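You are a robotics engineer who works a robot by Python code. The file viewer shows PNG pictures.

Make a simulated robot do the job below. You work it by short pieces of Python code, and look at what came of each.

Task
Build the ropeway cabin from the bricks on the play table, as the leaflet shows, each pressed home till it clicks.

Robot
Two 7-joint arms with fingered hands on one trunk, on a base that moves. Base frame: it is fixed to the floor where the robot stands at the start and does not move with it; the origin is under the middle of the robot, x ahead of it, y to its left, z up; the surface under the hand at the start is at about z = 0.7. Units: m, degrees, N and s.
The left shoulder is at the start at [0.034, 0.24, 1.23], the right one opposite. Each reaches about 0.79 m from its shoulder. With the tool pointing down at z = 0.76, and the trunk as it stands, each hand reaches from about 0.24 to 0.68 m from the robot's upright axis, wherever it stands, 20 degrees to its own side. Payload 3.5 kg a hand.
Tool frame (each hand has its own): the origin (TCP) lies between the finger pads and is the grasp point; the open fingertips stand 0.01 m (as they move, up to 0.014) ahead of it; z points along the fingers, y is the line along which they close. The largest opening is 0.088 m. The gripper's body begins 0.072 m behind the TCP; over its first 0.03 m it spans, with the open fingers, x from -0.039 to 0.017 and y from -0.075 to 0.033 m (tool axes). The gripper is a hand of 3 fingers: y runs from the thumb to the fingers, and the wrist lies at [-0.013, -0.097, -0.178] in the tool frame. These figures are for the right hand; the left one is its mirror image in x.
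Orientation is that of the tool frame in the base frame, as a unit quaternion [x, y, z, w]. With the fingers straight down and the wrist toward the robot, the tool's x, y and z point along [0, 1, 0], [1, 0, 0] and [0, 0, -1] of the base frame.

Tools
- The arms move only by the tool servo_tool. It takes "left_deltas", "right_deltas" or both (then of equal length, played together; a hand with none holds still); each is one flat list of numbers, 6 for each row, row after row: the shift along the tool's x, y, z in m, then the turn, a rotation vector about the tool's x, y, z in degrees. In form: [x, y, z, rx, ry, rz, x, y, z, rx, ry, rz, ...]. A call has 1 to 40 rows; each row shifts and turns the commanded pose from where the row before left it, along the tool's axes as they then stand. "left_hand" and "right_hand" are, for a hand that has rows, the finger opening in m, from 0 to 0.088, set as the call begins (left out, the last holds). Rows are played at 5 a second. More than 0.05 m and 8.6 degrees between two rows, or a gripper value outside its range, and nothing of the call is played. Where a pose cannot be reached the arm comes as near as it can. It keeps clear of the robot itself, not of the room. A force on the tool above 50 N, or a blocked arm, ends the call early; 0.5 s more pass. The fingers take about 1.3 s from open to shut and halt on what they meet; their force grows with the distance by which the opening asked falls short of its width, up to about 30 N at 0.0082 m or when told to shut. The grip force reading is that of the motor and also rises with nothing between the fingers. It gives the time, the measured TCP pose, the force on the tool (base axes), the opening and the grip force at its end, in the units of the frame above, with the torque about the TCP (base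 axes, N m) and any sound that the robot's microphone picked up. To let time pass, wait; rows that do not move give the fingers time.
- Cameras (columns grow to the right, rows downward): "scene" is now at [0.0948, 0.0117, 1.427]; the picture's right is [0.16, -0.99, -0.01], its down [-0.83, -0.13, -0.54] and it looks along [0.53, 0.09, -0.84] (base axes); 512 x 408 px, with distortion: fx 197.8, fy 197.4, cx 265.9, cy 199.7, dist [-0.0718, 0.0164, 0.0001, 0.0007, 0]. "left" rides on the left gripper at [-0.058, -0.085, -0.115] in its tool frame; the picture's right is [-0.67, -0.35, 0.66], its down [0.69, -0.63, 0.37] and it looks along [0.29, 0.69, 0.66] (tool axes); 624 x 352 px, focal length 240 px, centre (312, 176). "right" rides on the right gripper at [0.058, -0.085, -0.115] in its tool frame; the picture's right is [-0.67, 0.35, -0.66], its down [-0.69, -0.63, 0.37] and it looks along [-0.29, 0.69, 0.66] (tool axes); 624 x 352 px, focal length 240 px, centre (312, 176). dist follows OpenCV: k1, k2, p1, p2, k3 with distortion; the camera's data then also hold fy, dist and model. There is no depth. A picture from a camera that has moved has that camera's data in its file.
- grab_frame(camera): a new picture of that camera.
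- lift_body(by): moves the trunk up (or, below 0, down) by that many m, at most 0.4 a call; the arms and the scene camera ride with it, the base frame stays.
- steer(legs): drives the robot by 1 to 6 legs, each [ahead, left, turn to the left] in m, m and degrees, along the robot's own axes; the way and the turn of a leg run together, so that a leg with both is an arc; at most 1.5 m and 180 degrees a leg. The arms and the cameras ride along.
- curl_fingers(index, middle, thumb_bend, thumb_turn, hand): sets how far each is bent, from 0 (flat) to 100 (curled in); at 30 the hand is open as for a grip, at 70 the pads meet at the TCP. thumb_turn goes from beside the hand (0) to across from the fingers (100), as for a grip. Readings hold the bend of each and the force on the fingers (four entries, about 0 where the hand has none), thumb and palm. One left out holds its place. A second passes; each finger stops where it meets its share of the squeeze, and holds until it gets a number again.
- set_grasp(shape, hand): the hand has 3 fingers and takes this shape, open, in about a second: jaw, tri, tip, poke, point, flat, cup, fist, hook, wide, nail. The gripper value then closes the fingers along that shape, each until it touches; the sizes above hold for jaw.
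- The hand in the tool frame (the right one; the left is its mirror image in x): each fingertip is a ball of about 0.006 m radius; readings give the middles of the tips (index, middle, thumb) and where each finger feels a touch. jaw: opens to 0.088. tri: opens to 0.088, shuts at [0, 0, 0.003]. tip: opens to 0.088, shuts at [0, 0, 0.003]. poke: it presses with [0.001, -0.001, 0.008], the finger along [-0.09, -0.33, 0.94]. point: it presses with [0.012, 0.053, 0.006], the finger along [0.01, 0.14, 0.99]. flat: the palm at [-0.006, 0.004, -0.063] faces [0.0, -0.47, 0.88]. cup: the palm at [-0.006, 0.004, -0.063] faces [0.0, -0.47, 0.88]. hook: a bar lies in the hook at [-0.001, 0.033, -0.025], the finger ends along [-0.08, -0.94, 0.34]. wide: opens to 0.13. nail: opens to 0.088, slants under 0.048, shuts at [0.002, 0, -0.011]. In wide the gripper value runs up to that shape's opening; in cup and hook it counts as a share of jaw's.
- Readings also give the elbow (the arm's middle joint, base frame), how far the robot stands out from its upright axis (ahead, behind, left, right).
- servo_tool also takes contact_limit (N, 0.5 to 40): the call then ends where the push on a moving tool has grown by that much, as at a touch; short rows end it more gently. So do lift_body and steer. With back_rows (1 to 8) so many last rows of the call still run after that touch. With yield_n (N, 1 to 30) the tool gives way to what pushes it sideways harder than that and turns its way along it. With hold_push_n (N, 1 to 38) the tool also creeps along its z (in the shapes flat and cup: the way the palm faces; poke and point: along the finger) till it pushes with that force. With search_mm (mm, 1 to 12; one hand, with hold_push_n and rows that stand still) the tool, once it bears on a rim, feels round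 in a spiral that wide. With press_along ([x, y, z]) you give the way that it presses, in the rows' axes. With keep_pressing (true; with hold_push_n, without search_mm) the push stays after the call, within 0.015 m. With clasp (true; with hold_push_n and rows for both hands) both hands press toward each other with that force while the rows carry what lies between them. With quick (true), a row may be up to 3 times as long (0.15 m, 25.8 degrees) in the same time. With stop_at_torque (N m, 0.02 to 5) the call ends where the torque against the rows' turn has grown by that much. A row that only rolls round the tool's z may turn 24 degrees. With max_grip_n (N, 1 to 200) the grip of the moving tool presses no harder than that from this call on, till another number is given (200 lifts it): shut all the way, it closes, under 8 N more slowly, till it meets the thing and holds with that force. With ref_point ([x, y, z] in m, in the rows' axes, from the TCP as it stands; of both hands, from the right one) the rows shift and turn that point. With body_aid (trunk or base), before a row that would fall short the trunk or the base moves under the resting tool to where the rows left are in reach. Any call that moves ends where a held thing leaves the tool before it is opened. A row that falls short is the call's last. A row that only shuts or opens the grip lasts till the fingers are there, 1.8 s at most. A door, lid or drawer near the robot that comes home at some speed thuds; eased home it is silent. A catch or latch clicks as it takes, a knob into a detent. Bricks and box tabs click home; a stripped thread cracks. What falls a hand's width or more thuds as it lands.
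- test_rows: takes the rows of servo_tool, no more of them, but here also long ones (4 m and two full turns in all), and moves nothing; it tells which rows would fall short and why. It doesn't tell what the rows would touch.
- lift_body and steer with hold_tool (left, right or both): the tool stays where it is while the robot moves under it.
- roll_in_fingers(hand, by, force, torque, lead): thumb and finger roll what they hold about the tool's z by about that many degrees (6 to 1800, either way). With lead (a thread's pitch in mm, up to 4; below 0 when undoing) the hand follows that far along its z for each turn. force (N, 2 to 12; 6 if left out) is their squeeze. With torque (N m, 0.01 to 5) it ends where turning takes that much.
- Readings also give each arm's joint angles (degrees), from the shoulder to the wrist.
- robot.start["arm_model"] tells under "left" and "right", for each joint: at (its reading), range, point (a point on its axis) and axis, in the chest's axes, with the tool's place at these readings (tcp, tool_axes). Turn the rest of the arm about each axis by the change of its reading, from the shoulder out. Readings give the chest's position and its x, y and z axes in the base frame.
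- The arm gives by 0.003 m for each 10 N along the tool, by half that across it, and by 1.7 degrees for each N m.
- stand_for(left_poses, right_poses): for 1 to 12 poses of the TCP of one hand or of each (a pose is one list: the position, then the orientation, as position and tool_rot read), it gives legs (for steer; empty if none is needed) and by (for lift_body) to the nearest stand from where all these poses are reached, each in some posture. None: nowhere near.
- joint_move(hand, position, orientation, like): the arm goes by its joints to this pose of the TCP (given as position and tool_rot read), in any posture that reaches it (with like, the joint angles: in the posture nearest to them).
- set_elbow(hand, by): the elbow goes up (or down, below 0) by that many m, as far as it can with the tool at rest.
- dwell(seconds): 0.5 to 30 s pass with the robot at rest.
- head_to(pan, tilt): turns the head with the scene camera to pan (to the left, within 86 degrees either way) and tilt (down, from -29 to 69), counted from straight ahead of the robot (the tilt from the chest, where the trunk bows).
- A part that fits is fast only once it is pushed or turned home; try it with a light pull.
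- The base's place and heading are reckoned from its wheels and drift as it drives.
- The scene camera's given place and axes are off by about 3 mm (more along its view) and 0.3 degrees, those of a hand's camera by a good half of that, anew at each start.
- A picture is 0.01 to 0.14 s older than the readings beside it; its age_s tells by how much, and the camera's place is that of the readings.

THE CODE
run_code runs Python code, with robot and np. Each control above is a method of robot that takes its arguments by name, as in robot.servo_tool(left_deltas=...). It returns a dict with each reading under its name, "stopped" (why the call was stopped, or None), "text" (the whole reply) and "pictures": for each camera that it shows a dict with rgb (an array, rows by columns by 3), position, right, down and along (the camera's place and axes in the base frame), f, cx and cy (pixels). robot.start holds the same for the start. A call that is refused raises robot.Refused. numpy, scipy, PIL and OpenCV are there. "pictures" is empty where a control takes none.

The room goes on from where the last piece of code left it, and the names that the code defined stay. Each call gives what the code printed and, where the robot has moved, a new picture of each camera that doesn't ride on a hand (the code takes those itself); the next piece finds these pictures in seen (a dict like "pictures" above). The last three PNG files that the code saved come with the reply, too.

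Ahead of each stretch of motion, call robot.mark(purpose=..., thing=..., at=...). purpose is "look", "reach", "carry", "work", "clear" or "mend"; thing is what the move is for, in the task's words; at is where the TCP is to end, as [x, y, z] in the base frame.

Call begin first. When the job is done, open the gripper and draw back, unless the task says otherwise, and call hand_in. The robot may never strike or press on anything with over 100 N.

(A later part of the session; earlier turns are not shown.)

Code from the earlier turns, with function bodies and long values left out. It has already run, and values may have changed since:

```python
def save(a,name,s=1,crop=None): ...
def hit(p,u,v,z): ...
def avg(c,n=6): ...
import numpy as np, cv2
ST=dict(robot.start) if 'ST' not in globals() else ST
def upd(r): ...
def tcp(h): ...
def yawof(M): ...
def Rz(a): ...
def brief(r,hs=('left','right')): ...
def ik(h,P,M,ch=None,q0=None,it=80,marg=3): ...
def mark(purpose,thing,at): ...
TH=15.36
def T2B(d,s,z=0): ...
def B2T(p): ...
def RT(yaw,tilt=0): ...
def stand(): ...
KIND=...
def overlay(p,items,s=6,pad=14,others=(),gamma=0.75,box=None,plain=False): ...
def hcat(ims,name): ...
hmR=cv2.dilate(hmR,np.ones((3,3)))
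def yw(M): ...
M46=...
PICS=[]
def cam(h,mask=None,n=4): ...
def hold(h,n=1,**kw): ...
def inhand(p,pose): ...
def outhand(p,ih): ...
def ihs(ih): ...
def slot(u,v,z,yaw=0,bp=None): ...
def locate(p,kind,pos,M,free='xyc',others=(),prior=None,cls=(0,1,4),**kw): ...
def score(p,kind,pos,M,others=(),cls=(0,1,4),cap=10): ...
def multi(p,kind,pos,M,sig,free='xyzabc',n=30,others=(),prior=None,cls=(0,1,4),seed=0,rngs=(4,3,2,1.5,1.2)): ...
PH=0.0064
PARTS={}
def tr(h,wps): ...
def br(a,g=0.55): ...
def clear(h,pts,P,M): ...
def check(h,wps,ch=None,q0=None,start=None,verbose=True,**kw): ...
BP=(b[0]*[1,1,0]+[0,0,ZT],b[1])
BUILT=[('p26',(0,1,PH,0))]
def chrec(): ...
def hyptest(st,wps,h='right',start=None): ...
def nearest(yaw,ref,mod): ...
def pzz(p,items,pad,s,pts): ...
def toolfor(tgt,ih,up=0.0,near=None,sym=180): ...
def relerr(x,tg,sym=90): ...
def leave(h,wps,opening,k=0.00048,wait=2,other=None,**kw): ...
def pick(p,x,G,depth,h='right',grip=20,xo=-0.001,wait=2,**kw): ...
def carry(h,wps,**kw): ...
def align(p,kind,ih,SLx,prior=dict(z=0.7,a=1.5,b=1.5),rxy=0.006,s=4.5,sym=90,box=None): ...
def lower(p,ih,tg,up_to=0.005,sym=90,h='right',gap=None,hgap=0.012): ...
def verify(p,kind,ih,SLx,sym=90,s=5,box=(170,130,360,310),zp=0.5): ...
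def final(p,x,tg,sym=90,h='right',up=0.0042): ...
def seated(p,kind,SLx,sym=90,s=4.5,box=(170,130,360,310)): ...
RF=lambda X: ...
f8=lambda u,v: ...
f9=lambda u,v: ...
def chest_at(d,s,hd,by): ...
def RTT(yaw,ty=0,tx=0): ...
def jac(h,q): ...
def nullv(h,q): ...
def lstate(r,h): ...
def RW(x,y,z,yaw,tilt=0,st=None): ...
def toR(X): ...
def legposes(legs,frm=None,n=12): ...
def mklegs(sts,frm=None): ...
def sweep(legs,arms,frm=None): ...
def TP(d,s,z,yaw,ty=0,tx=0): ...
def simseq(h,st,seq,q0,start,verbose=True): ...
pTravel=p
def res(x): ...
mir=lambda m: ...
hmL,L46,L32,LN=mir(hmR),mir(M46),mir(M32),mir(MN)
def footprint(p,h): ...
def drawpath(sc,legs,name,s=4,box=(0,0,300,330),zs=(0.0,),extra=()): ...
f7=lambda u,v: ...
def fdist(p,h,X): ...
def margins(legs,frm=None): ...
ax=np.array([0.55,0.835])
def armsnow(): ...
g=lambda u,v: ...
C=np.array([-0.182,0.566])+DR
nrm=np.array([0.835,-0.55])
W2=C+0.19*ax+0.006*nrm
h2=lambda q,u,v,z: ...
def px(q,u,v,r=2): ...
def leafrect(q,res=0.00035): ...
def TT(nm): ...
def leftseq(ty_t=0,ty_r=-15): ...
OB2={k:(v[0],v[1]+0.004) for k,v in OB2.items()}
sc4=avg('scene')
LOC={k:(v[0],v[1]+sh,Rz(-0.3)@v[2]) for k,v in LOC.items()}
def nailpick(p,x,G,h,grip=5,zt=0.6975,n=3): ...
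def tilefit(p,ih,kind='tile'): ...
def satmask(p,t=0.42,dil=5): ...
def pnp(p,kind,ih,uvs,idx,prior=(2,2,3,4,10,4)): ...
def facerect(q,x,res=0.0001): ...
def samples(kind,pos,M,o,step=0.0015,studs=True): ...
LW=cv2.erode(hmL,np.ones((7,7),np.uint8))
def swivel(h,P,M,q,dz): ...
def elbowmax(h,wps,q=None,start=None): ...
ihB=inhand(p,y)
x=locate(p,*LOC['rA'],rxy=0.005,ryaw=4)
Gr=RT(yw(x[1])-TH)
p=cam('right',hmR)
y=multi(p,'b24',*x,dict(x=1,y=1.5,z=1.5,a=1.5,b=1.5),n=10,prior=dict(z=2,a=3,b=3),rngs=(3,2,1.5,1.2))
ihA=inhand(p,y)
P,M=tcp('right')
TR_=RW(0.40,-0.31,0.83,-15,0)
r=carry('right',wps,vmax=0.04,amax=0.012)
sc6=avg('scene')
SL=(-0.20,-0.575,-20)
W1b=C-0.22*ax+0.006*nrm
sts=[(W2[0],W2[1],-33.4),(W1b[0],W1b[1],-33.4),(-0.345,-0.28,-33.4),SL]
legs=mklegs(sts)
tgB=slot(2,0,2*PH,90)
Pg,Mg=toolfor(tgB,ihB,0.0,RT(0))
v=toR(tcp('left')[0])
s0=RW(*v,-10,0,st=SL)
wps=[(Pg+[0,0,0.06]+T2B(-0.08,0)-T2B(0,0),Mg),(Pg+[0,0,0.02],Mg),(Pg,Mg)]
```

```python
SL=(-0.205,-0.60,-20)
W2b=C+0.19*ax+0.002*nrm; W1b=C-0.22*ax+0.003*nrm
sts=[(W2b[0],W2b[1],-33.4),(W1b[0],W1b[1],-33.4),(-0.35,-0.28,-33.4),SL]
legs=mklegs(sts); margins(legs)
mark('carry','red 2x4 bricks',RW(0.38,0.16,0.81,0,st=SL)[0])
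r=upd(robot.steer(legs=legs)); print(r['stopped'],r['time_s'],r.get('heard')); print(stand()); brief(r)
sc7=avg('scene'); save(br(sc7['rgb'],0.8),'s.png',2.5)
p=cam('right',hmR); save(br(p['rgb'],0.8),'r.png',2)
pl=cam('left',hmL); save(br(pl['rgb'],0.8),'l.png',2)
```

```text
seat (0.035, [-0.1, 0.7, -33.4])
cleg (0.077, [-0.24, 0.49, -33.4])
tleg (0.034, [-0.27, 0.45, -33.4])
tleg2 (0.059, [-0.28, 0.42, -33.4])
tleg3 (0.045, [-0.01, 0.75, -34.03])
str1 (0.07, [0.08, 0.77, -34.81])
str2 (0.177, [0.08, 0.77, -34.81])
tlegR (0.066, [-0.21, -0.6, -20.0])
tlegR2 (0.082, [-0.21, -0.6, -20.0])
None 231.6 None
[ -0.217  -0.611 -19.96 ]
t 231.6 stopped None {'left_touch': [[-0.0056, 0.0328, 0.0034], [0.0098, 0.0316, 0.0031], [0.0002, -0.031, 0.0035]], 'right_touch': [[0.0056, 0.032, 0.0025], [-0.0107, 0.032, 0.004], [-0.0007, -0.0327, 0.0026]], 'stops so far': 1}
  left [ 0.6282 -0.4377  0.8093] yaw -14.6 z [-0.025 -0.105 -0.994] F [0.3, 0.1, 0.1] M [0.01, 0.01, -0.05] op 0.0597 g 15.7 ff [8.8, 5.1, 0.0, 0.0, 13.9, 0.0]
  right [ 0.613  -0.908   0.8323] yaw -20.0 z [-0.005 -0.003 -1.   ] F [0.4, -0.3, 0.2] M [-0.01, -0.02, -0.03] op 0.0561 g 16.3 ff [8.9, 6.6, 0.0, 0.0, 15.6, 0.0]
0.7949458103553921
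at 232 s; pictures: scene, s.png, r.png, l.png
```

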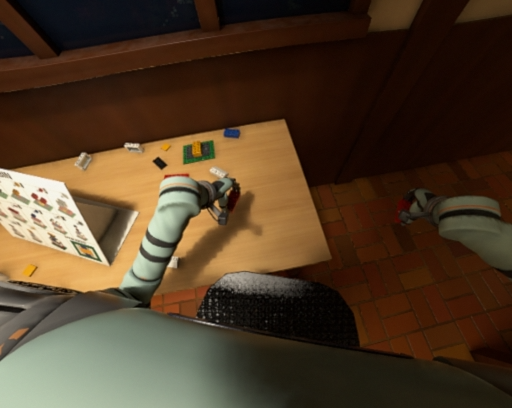

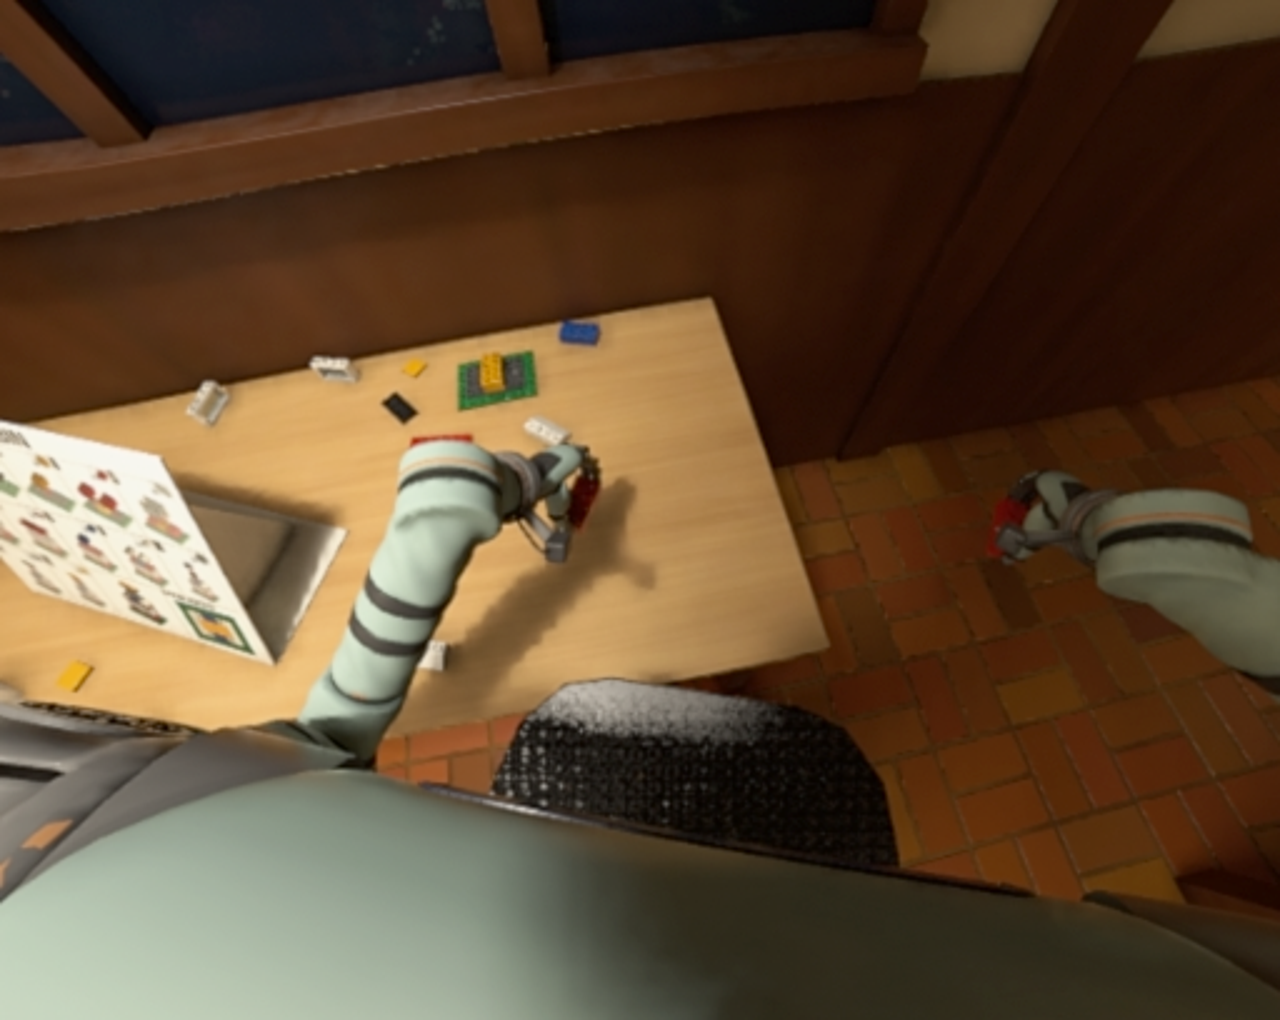

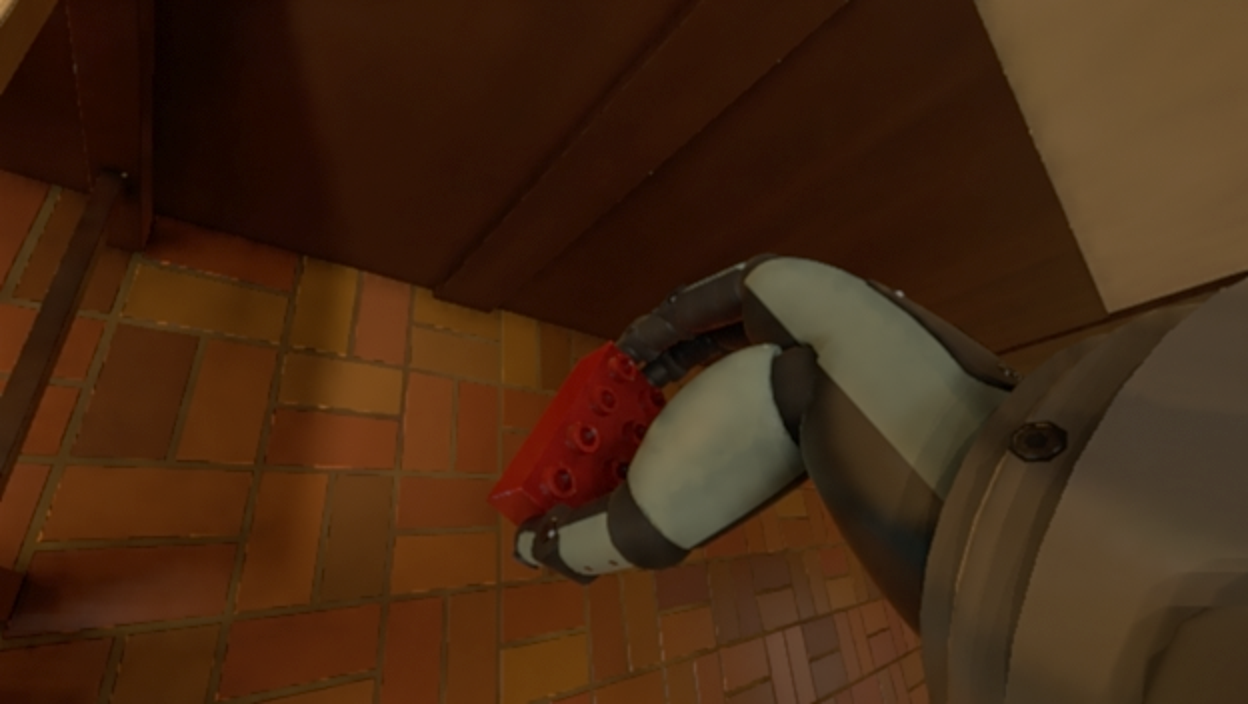

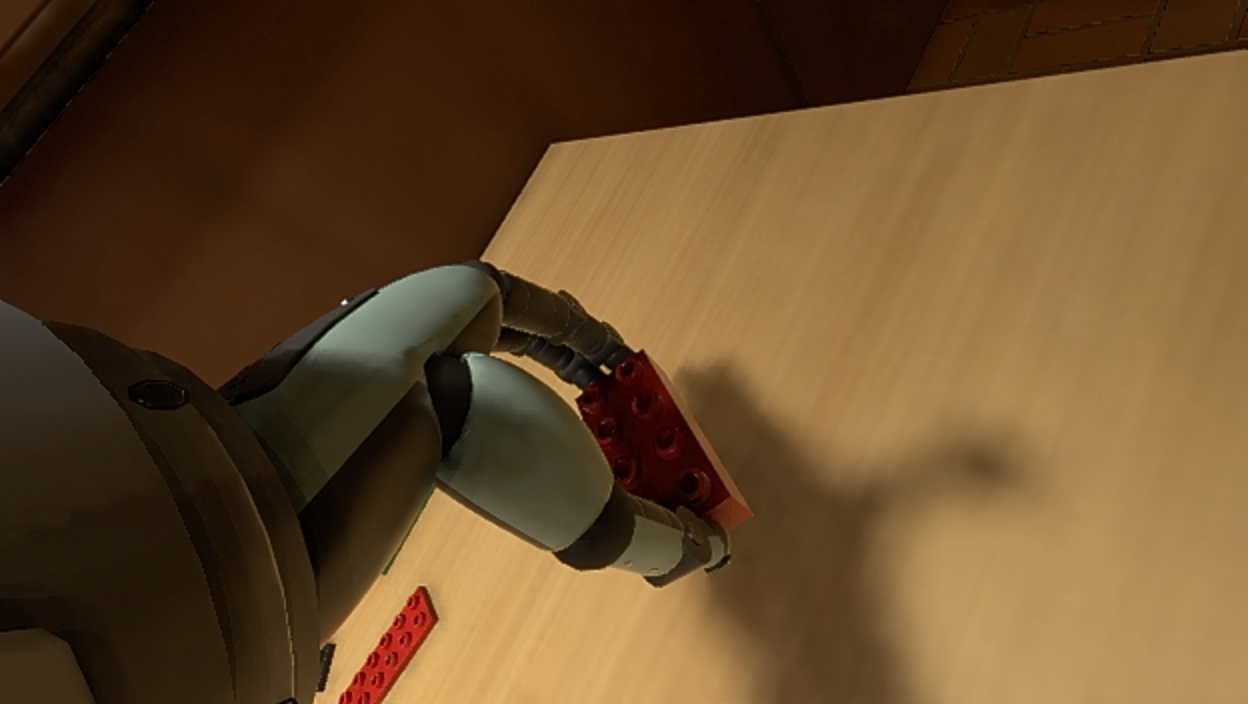

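```python
y=multi(p,'b24',*outhand(p,ihA),dict(x=1,y=1.5,z=1.5,a=1.5,b=1.5),n=8,prior=dict(z=2,a=3,b=3),rngs=(3,2,1.5,1.2)); ihA=inhand(p,y); print(ihs(ihA))
pl['mask']=LW
y=multi(pl,'b24',*outhand(pl,ihB),dict(x=1,y=1.5,z=1.5,a=1.5,b=1.5),n=8,prior=dict(z=2,a=3,b=3),rngs=(3,2,1.5,1.2)); ihB=inhand(pl,y); print(ihs(ihB))
cs=[B2T(hit(sc7,*g(*uv),0.706)) for uv in [(458,366),(535,351),(538,394),(459,409)]]; print(np.round(cs,3),np.mean(cs,0),B2T(BP[0]))
print('corners',[B2T(hit(sc7,*g(*uv),0.7)).round(3) for uv in [(711,296),(830,648),(274,664)]],h2(pl,550,143,0.7),h2(pl,1246,49,0.7))
x=locate(pl,*PARTS['P1'],rxy=0.02,ryaw=4); print(B2T(x[0]),B2T(PARTS['P1'][1]),yw(x[1])-yw(PARTS['P1'][2]))
```

```text
b24 scores [0.548, 0.548, 0.547, 0.547, 0.547, 0.543]
b24 pos [ 0.6135 -0.9093  0.8168] yaw -20.89 up [-0.004  0.002] moved [ 0. -0.  0.] n 201 med 0.07 in 0.96
inhand [-1.2  0.4 15.2] rot [-0.2  0.2  1. ]
b24 scores [0.662, 0.662, 0.659, 0.659, 0.659, 0.612]
b24 pos [ 0.6298 -0.4351  0.7939] yaw -14.33 up [-0.02 -0.09] moved [-0.1 -0.   0.1] n 203 med 0.11 in 1.00
inhand [ 4.1  0.2 15.2] rot [ 0.2 11.6 -0.2]
[[ 0.539 -0.407  0.706]
 [ 0.541 -0.536  0.706]
 [ 0.449 -0.535  0.706]
 [ 0.448 -0.409  0.706]] [ 0.49446537 -0.47174005  0.706     ] [ 0.50972407 -0.46904164  0.7       ]
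corners [array([ 0.609, -0.851,  0.7  ]), array([-0.01 , -0.851,  0.7  ]), array([ 0.102, -0.164,  0.7  ])] [ 0.6184 -0.8545  0.7   ] [ 0.0943 -0.8497  0.7   ]
coarse p26 score 0.44 shift [-4. -1.] yaw 0.0
p26 pos [ 0.7672 -0.1795  0.7   ] yaw 96.06 up [0. 0.] moved [1.1 1.5 0. ] n 266 med 0.12 in 1.00
[ 0.39721236 -0.37629307  0.7       ] [ 0.39991465 -0.37755411  0.7       ] -0.2543776538905007
at 232 s; pictures: none, as the robot has not moved
```

```python
BP=(BP[0]+T2B(-0.003,0.001)-T2B(0,0),BP[1])
SLx=(2,0,2*PH,90)
tg=slot(*SLx); Pg,Mg=toolfor(tg,ihB,0.022,RT(0)); Pg=Pg+BP[1]@np.array([0.005,0,0])
wps=[(Pg+[0,0,0.04]+T2B(-0.07,0)-T2B(0,0),Mg),(Pg+[0,0,0.012],Mg),(Pg,Mg)]
mark('carry','red 2x4 brick',Pg-[0,0,0.022])
r=carry('left',wps,vmax=0.04,amax=0.01,blend=0.02); print(B2T(ST['left_elbow']).round(3))
p=cam('left',LW)
x,b,ihB=align(p,'b24',ihB,SLx,rxy=0.008,sym=180)
```

```text
check left ikerr 0.0002 {'leaf': (0.077, 'fore'), 'table': (0.078, 'up'), 'sill': (0.122, 'fore'), 'wall': (0.076, 'palm')} q [ 35.  31.   8.  68.  46. -70.  35.] elbow [ 0.126 -0.335  0.907]
t 235.1 stopped None {'left_touch': [[-0.0052, 0.0323, 0.0044], [0.01, 0.0323, 0.0036], [0.0004, -0.0312, 0.0028]], 'right_touch': [[0.0055, 0.032, 0.0034], [-0.0093, 0.0317, 0.0039], [-0.0004, -0.0327, 0.002]], "left joints allow a turn about the tool's z of": [60.0, -90.0], 'stops so far': 1}
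  left [ 0.8862 -0.2047  0.748 ] yaw 15.7 z [ 0.061 -0.196 -0.979] F [0.0, -0.1, -0.2] M [-0.01, 0.02, 0.03] op 0.0597 g 16.0 ff [8.7, 5.0, 0.0, 0.0, 13.8, 0.0]
   err mm [-0.8 -0.3 -2.5] deg [-0.23 -0.15  0.  ] q [34.0, 31.5, 7.4, 69.1, 47.2, -69.8, 36.2] n 13
[ 0.12  -0.33   0.903]
b24 scores [0.633, 0.633, 0.633, 0.633, 0.633]
b24 pos [ 0.8851 -0.2035  0.7328] yaw 15.52 up [-0.007  0.01 ] moved [-0. -0.  0.] n 204 med 0.08 in 1.00
inhand [ 3.9  0.  15.2] rot [ 0.2 11.2  0. ]
coarse base score 0.59 shift [-5.  0.] yaw 0.0
base pos [ 0.8919 -0.2385  0.7006] yaw 105.82 up [0. 0.] moved [-0.2  0.5  0.6] n 420 med 0.09 in 1.00
off (u,-v,z) mm [-3.02 -3.53 19.44] rot [ 0.65  0.25 -0.3 ]
at 235 s; pictures: scene, a.png
```

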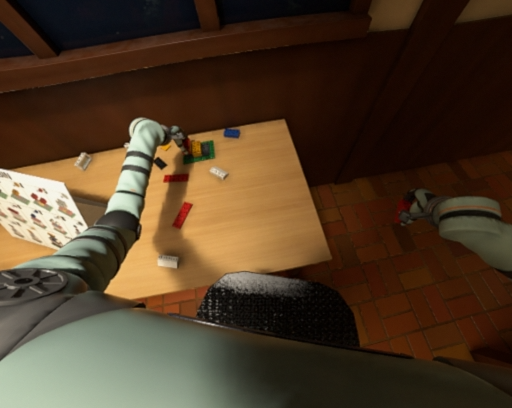

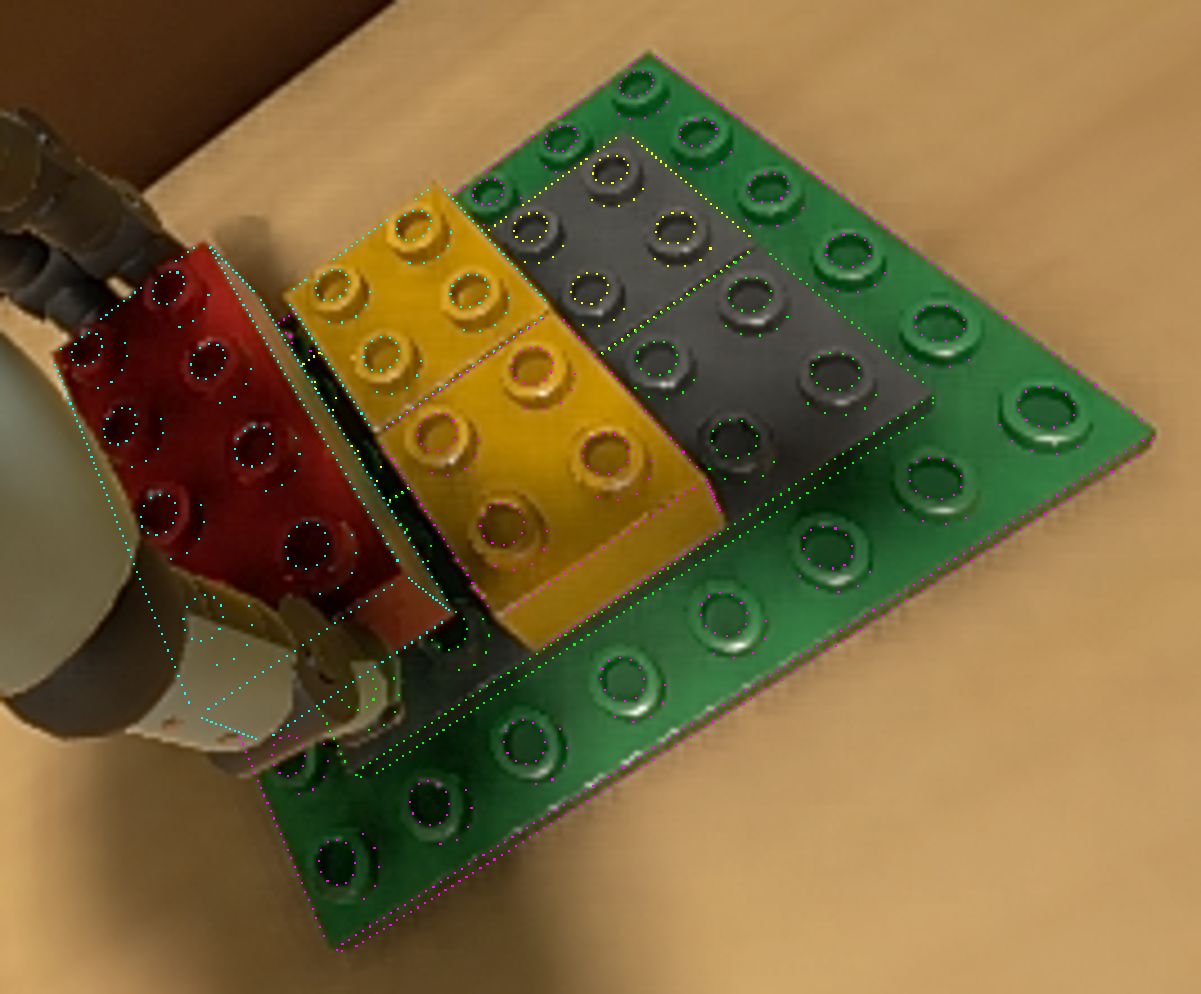

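```python
tg=slot(*SLx,bp=b)
r=lower(p,ihB,tg,up_to=0.0058,sym=180,h='left',gap=(0,-0.0012))
p=cam('left',LW); x,b=verify(p,'b24',ihB,SLx,sym=180,box=(260,120,520,330),s=4.5)
```

```text
t 236.2 stopped None {'left_touch': [[-0.0047, 0.0321, 0.0045], [0.0099, 0.0318, 0.0035], [0.0, -0.0312, 0.0032]], 'right_touch': [[0.0049, 0.0325, 0.0035], [-0.0099, 0.0323, 0.0041], [0.0001, -0.0321, 0.0024]], "left joints allow a turn about the tool's z of": [60.0, -80.0], 'stops so far': 1}
  left [ 0.8842 -0.2089  0.7352] yaw 16.0 z [ 0.051 -0.188 -0.981] F [0.2, 0.0, -1.0] M [0.01, -0.01, 0.02] op 0.0597 g 15.7 ff [8.8, 5.2, 0.0, 0.1, 13.8, 0.0]
   err mm [-0.1  0.1  0.8] deg [-0.08  0.26  0.04] q [34.1, 30.6, 6.6, 67.8, 45.2, -68.4, 36.5] n 3
b24 pos [ 0.8849 -0.2075  0.7199] yaw 16.04 up [ 0.003 -0.002] moved [-0.   0.1 -0. ] n 171 med 0.14 in 0.94
inhand [ 4.  -0.  15.2] rot [ 0.1 11.2 -0. ] 0.54
coarse base score 0.51 shift [2. 0.] yaw 0.0
base pos [ 0.8935 -0.2384  0.7   ] yaw 105.68 up [0. 0.] moved [-0.4  0.1 -0. ] n 387 med 0.09 in 0.99
off (u,-v,z) mm [-0.08 -0.1   7.14] rot [-0.16 -0.16  0.36]
at 236 s; pictures: scene, a.png
```

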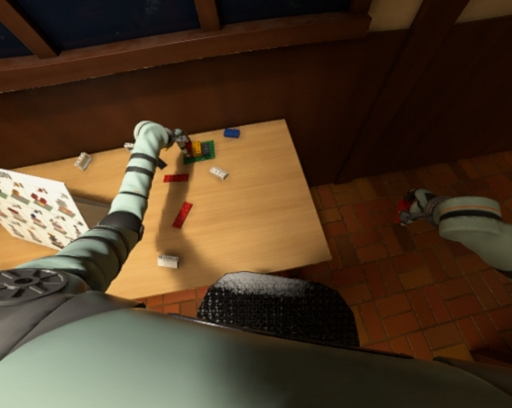

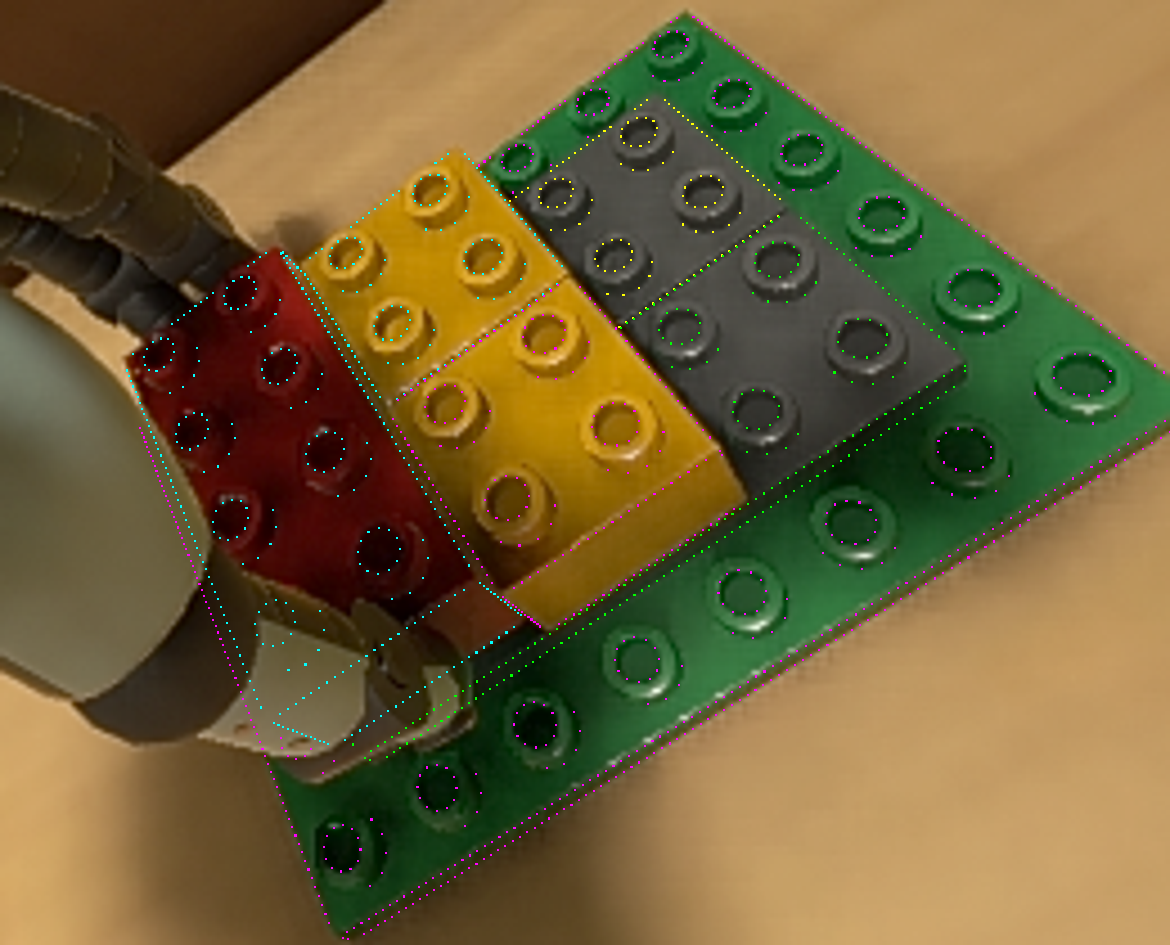

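```python
def press(h,F,n=5,grip=30,**kw):
    P,M=tcp(h); v=M.T@np.array([0,0,-1.0]); a=dict(hold_push_n=F,press_along=[float(t) for t in v],**kw)
    if grip: a['max_grip_n']=grip
    r=hold(h,n,**a); print('HEARD',r.get('heard')); return r
r=final(p,x,slot(*SLx,bp=b),sym=180,h='left')
mark('work','red 2x4 brick',tcp('left')[0]-[0,0,0.004])
r=press('left',26,5)
p=cam('left',LW); x,b=seated(p,'b24',SLx,sym=180,box=(260,120,520,330))
```

```text
t 238.1 stopped None {'left_mean force': [-1.26, 1.33, 14.89], 'left_touch': [[-0.0056, 0.0325, 0.0028], [0.0091, 0.0313, 0.0033], [-0.0001, -0.032, 0.0025]], 'right_mean force': [-0.06, 0.05, -0.07], 'right_touch': [[0.005, 0.0316, 0.0028], [-0.01, 0.0323, 0.0042], [-0.0002, -0.0312, 0.0024]], "left joints allow a turn about the tool's z of": [50.0, -80.0], 'stops so far': 1}
  left [ 0.885  -0.2103  0.7258] yaw 15.5 z [ 0.063 -0.183 -0.981] F [-1.5, 3.0, 21.8] M [0.0, 0.01, -0.04] op 0.0498 g 29.9 ff [19.1, 10.4, 0.0, 0.0, 29.5, 0.0]
HEARD None
coarse base score 0.51 shift [ 1. -2.] yaw 0.0
base pos [ 0.8945 -0.2408  0.7005] yaw 105.44 up [0. 0.] moved [ 0.  -0.4  0.5] n 384 med 0.09 in 0.99
b24 scores [0.551, 0.551, 0.551, 0.55, 0.55, 0.55]
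b24 pos [ 0.886  -0.2102  0.7132] yaw -164.49 up [0. 0.] moved [-0.  -0.   0.1] n 153 med 0.14 in 0.96
inhand [ 3.6 -0.9 13.4] rot [ 0.6 11.3 -0. ]
off (u,-v,z) mm [ 0.05  0.17 -0.1 ] rot [0.   0.   0.07]
at 238 s; pictures: scene, a.png
```

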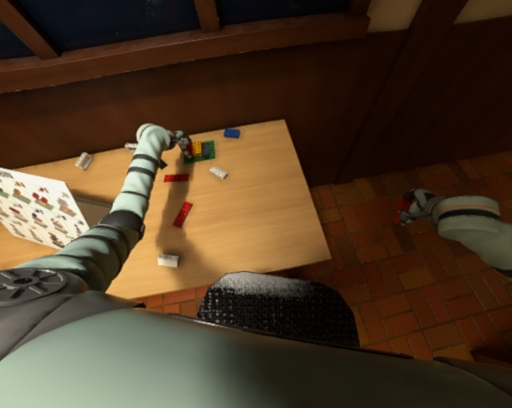

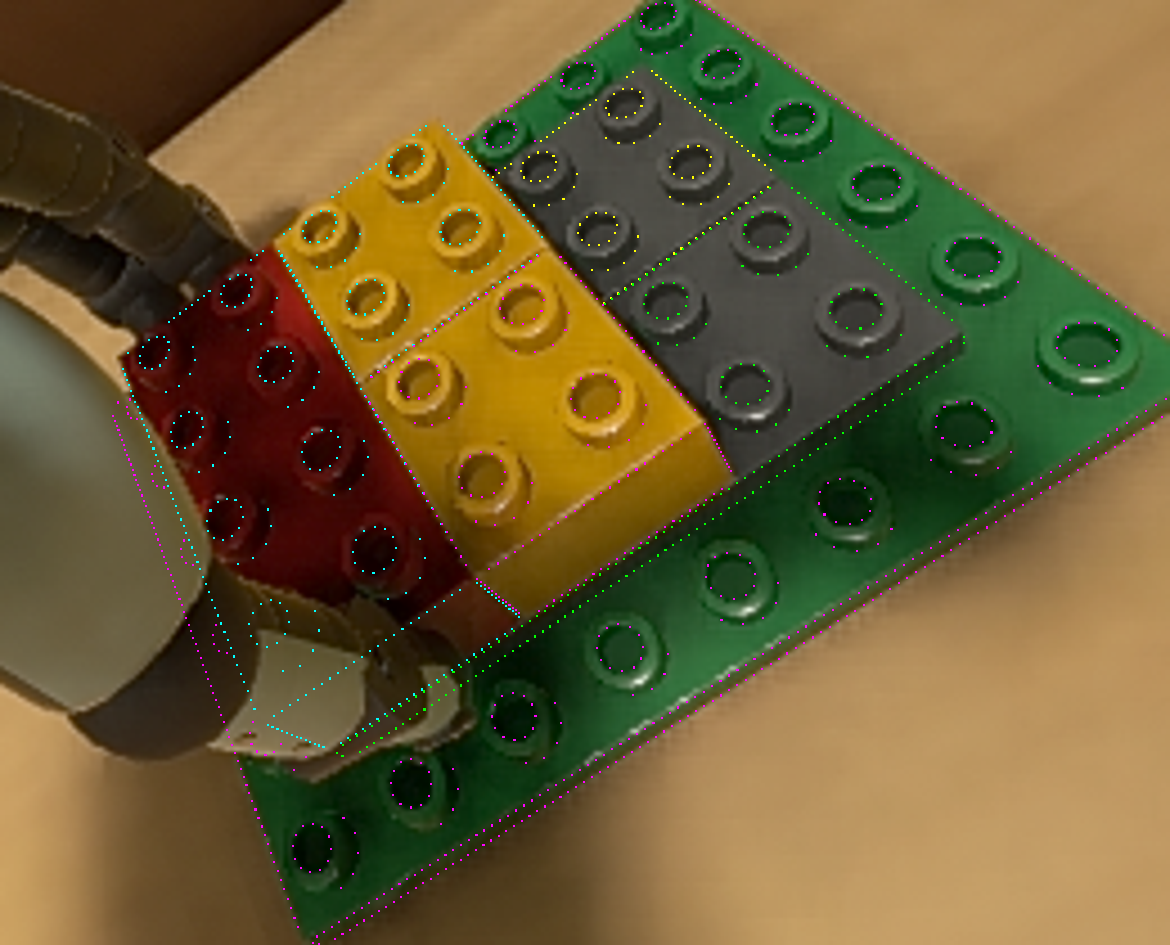

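```python
print([l for l in r['text'].split('\n') if not l.startswith(('left_','right_'))])
gf=robot.grab_frame(camera='left'); print(gf.keys(), gf.get('heard'), gf['text'][:200])
r=press('left',30,3)
```

```text
['time_s: 238.1', "left joints allow a turn about the tool's z of: [50.0, -80.0]", 'trunk travel left (down, up): [-0.206, 0.248]', 'robot x, y, heading: [0.2372, -0.5685, -4.6]', 'stands out: [0.67, 0.25, 0.471, 0.587]', 'chest position: [0.2545, -0.5733, 1.1299]', 'chest axes: [[0.9836, -0.0797, -0.1617], [0.0811, 0.9967, 0.002], [0.161, -0.0151, 0.9868]]', 'head pan, tilt: [9.0, 54.0]', 'stops so far: 1']
dict_keys(['stopped', 'text', 'taken', 'pictures']) None taken
t 239.0 stopped None {'left_mean force': [-1.73, 3.31, 25.2], 'left_touch': [[-0.0045, 0.0325, 0.0032], [0.0094, 0.0308, 0.0029], [-0.0006, -0.032, 0.0016]], 'right_mean force': [-0.06, 0.39, 0.05], 'right_touch': [[0.0053, 0.032, 0.003], [-0.0102, 0.0317, 0.0041], [0.0004, -0.0324, 0.0016]], "left joints allow a turn about the tool's z of": [50.0, -80.0], 'heard': 'click', 'stops so far': 1}
  left [ 0.8855 -0.2098  0.7261] yaw 15.5 z [ 0.069 -0.185 -0.98 ] F [-1.3, 4.2, 27.2] M [0.05, -0.03, 0.02] op 0.0491 g 30.1 ff [19.0, 10.4, 0.0, 0.0, 29.8, 0.0]
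HEARD click
at 239 s; pictures: scene
```

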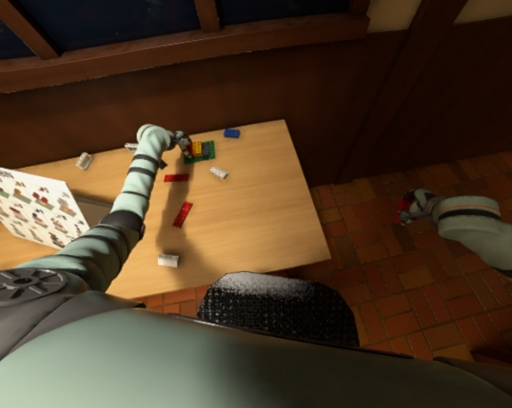

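```python
BUILT.append(('b24',SLx))
k=KIND['slope']; print(k['V'].round(4),k['S'])
q=pTravel; q['mask']=M46
res_=[]
for ya in(45,225):
    x=locate(q,'slope',T2B(0.38,-0.545,0.7),Rz(ya+TH),rxy=0.012,ryaw=12,syaw=3); res_.append(x); print(ya,B2T(x[0]).round(4),yw(x[1])-TH,score(q,'slope',*x))
ims=[overlay(q,[('slope',*x)],8,pad=8) for x in res_]
q=PICS[37]; ims+=[overlay(q,[('slope',*x)],4,box=(0,130,110,280)) for x in res_]
hcat(ims,'a.png')
p=cam('left',LW); save(br(p['rgb'],0.8),'l.png',2); pL_=p
```

```text
[[-0.0319 -0.0159  0.    ]
 [-0.0319  0.0159  0.    ]
 [-0.0319  0.0159  0.0192]
 [-0.0319  0.      0.0192]
 [-0.0319 -0.0159  0.0034]
 [ 0.0319 -0.0159  0.    ]
 [ 0.0319  0.0159  0.    ]
 [ 0.0319  0.0159  0.0192]
 [ 0.0319  0.      0.0192]
 [ 0.0319 -0.0159  0.0034]] [[-0.024  0.008]
 [-0.008  0.008]
 [ 0.008  0.008]
 [ 0.024  0.008]]
coarse slope score 0.58 shift [7. 0.] yaw 3.0
slope pos [ 0.8023 -0.3472  0.7   ] yaw 61.87 up [0. 0.] moved [ 0.  -0.5  0. ] n 157 med 0.27 in 0.97
45 [ 0.3867 -0.5473  0.7   ] 46.507760489740186 0.6844792149943335
coarse slope score 0.42 shift [-7.  7.] yaw 3.0
slope pos [ 0.788  -0.3395  0.7   ] yaw -118.80 up [0. 0.] moved [-0.2  0.3  0. ] n 189 med 0.18 in 0.95
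225 [ 0.375  -0.5361  0.7   ] -134.15869195119566 0.49231309074279905
at 239 s; pictures: a.png, l.png
```

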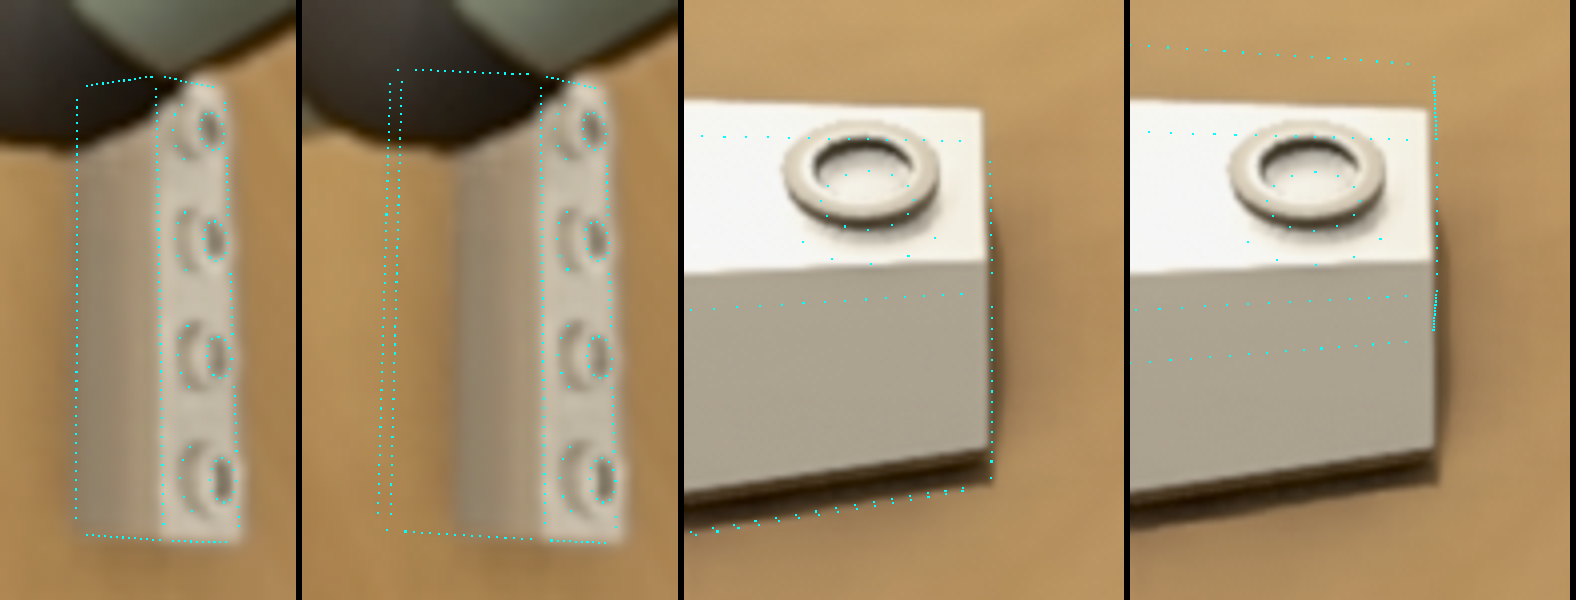

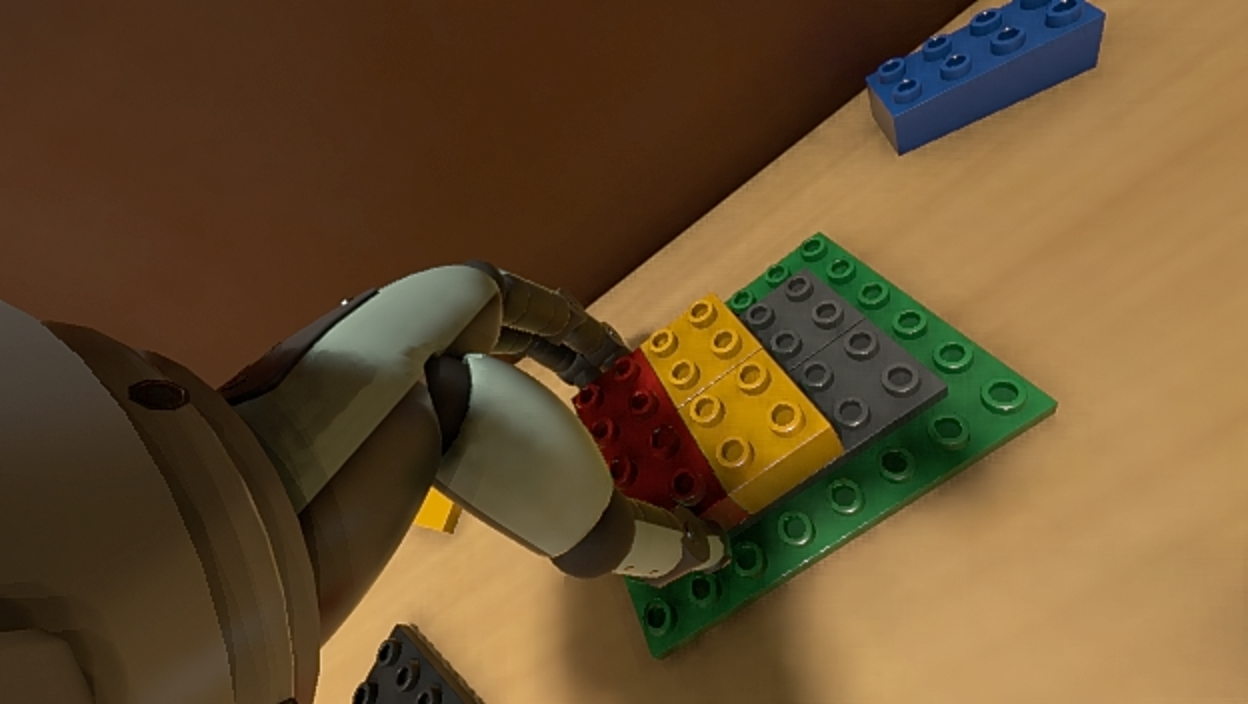

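```python
LOC['S2']=('slope',*res_[0])
x=locate(p,'b24',T2B(0.57,-0.618,0.7),Rz(75+TH),rxy=0.015,ryaw=21,syaw=3); LOC['blue']=('b24',*x); print(B2T(x[0]),yw(x[1])-TH)
for nm in('P1','K','W3','S1'): LOC[nm]=PARTS[nm]; print(nm,B2T(PARTS[nm][1]).round(3),round(yw(PARTS[nm][2])-TH,1))
bx,bs=B2T(BP[0])[:2]; print(bx,bs)
JOBS=dict(rA=[TP(bx,bs-0.032,0.729,0)],L2=[TP(0.560,0.015,0.727,73.4,-25)],L2b=[TP(0.560,0.015,0.727,73.4,-15)],W3=[TP(0.583,-0.2,0.728,71)],W3x=[TP(0.583,-0.2,0.728,-19)],WF=[TP(0.047,0.095,0.727,19.7)],L1=[TP(0.1455,0.212,0.73,59.8)],
 gF=[TP(0.049,0.005,0.717,19.4)],gL=[TP(0.061,0.205,0.717,63)],tL=[TP(0.143,0.117,0.695,62.4,12)],P1=[TP(0.397,-0.376,0.695,-9,12)],P2=[TP(0.24,-0.40,0.695,61,12)],
 blue=[TP(*TT('blue'),0.717,yw(x[1])-TH-90)],blueP=[TP(bx,bs,0.793,90)],S1=[TP(0.089,-0.365,0.716,73)],S2=[TP(0.387,-0.547,0.716,46.5)],K=[TP(0.489,-0.308,0.695,-53,12)],tR=[TP(0.566,-0.328,0.695,40,12)],top=[TP(bx,bs,0.86,0,12)])
qseed=np.array([35,45,-15,75,60,-80,50.])
def study(st,names=None):
    ch=chest_at(*st); s0=TP(0.33,-0.33,0.80,15); q0=ik('right',*s0,ch=ch,q0=qseed)[0]; out=[]
    for nm,w in JOBS.items():
        if names and nm not in names: continue
        q,e,c=check('right',w,ch=ch,q0=q0,start=s0,verbose=False); o=ik('right',*w[-1],ch=ch,q0=q); cl=clear('right',o[2],*w[-1])
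        out.append('%s r%.2f%s lf%.2f%s'%(nm,np.linalg.norm(o[2][1]-o[2][5]),' E%.3f'%o[1] if o[1]>0.002 else '',cl['leaf'][0],' W%.3f'%min(cl['wall'][0],cl['sill'][0]) if min(cl['wall'][0],cl['sill'][0])<0.02 else ''))
    print(st,' | '.join(out))
for st in [(-0.226,-0.29,37,-0.28),(-0.226,-0.29,37,-0.18),(-0.226,-0.29,37,-0.10),(-0.23,-0.24,42,-0.18),(-0.226,-0.34,37,-0.14)]: study(st)
```

```text
coarse b24 score 0.57 shift [-4.  6.] yaw -6.0
b24 pos [ 0.9936 -0.3612  0.7   ] yaw 84.13 up [0. 0.] moved [-0.2 -0.4  0. ] n 241 med 0.12 in 0.98
[ 0.56749054 -0.61146465  0.7       ] 68.76677300773385
P1 [ 0.4   -0.378  0.7  ] 81.0
K [ 0.489 -0.308  0.7  ] 36.8
W3 [ 0.587 -0.192  0.7  ] 70.9
S1 [ 0.089 -0.365  0.7  ] -107.2
0.5037944156163274 -0.4691664275228244
(-0.226, -0.29, 37, -0.28) rA r0.41 lf0.21 | L2 r0.48 E0.104 lf0.09 | L2b r0.49 E0.099 lf0.10 | W3 r0.55 E0.005 lf0.14 W0.000 | W3x r0.51 E0.010 lf0.12 W0.000 | WF r0.28 E0.252 lf-0.01 | L1 r0.35 E0.269 lf-0.05 | gF r0.25 E0.197 lf0.00 | gL r0.32 E0.291 lf-0.05 | tL r0.33 E0.185 lf-0.05 | P1 r0.28 lf0.14 | P2 r0.25 lf0.20 | blue r0.49 lf0.21 W0.016 | blueP r0.52 lf0.20 W0.011 | S1 r0.25 E0.129 lf0.15 | S2 r0.38 lf0.21 | K r0.40 lf0.10 | tR r0.51 lf0.20 W0.013 | top r0.42 lf0.21
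(-0.226, -0.29, 37, -0.18) rA r0.44 lf0.26 | L2 r0.59 E0.006 lf-0.06 | L2b r0.59 E0.023 lf-0.02 | W3 r0.58 lf0.10 W0.000 | W3x r0.55 lf0.09 W0.000 | WF r0.48 lf0.06 | L1 r0.55 lf0.02 | gF r0.41 lf0.10 | gL r0.54 lf0.03 | tL r0.47 lf-0.05 | P1 r0.34 lf0.14 | P2 r0.31 lf0.20 | blue r0.52 lf0.26 W0.016 | blueP r0.54 lf0.24 W0.011 | S1 r0.25 E0.063 lf0.15 | S2 r0.42 lf0.27 | K r0.45 lf0.10 | tR r0.55 lf0.20 W0.013 | top r0.42 lf0.23
(-0.226, -0.29, 37, -0.1) rA r0.49 lf0.26 | L2 r0.59 E0.068 lf-0.02 | L2b r0.59 E0.081 lf-0.01 | W3 r0.59 E0.045 lf0.10 W0.000 | W3x r0.59 E0.021 lf0.01 W0.000 | WF r0.53 lf0.11 | L1 r0.59 E0.018 lf0.12 | gF r0.46 lf0.10 | gL r0.59 E0.005 lf0.15 | tL r0.54 lf0.02 | P1 r0.42 lf0.14 | P2 r0.38 lf0.20 | blue r0.57 lf0.28 W0.016 | blueP r0.58 lf0.26 W0.011 | S1 r0.26 lf0.15 | S2 r0.47 lf0.33 | K r0.52 lf0.09 | tR r0.59 E0.011 lf0.14 W0.013 | top r0.45 lf0.23
(-0.23, -0.24, 42, -0.18) rA r0.46 lf0.23 | L2 r0.56 lf0.01 | L2b r0.57 lf-0.01 | W3 r0.57 lf0.09 W0.000 | W3x r0.52 lf0.09 W0.000 | WF r0.26 E0.276 lf0.09 | L1 r0.35 E0.248 lf0.01 | gF r0.25 E0.187 lf0.04 | gL r0.32 E0.271 lf0.03 | tL r0.34 E0.181 lf-0.02 | P1 r0.34 lf0.14 | P2 r0.33 lf0.20 | blue r0.54 lf0.21 W0.016 | blueP r0.56 lf0.20 W0.011 | S1 r0.25 E0.041 lf0.15 | S2 r0.45 lf0.23 | K r0.43 lf0.10 | tR r0.55 lf0.16 W0.013 | top r0.44 lf0.23
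(-0.226, -0.34, 37, -0.14) rA r0.46 lf0.26 | L2 r0.59 E0.071 lf-0.04 | L2b r0.59 E0.085 lf-0.00 | W3 r0.59 E0.028 lf0.11 W0.000 | W3x r0.59 E0.007 lf0.03 W0.000 | WF r0.55 lf0.09 | L1 r0.59 E0.037 lf0.11 | gF r0.47 lf0.09 | gL r0.59 E0.022 lf0.13 | tL r0.55 lf0.01 | P1 r0.38 lf0.14 | P2 r0.34 lf0.20 | blue r0.53 lf0.31 W0.016 | blueP r0.55 lf0.29 W0.011 | S1 r0.25 E0.033 lf0.15 | S2 r0.42 lf0.33 | K r0.50 lf0.10 | tR r0.57 lf0.21 W0.013 | top r0.43 lf0.23
at 239 s; pictures: none, as the robot has not moved
```

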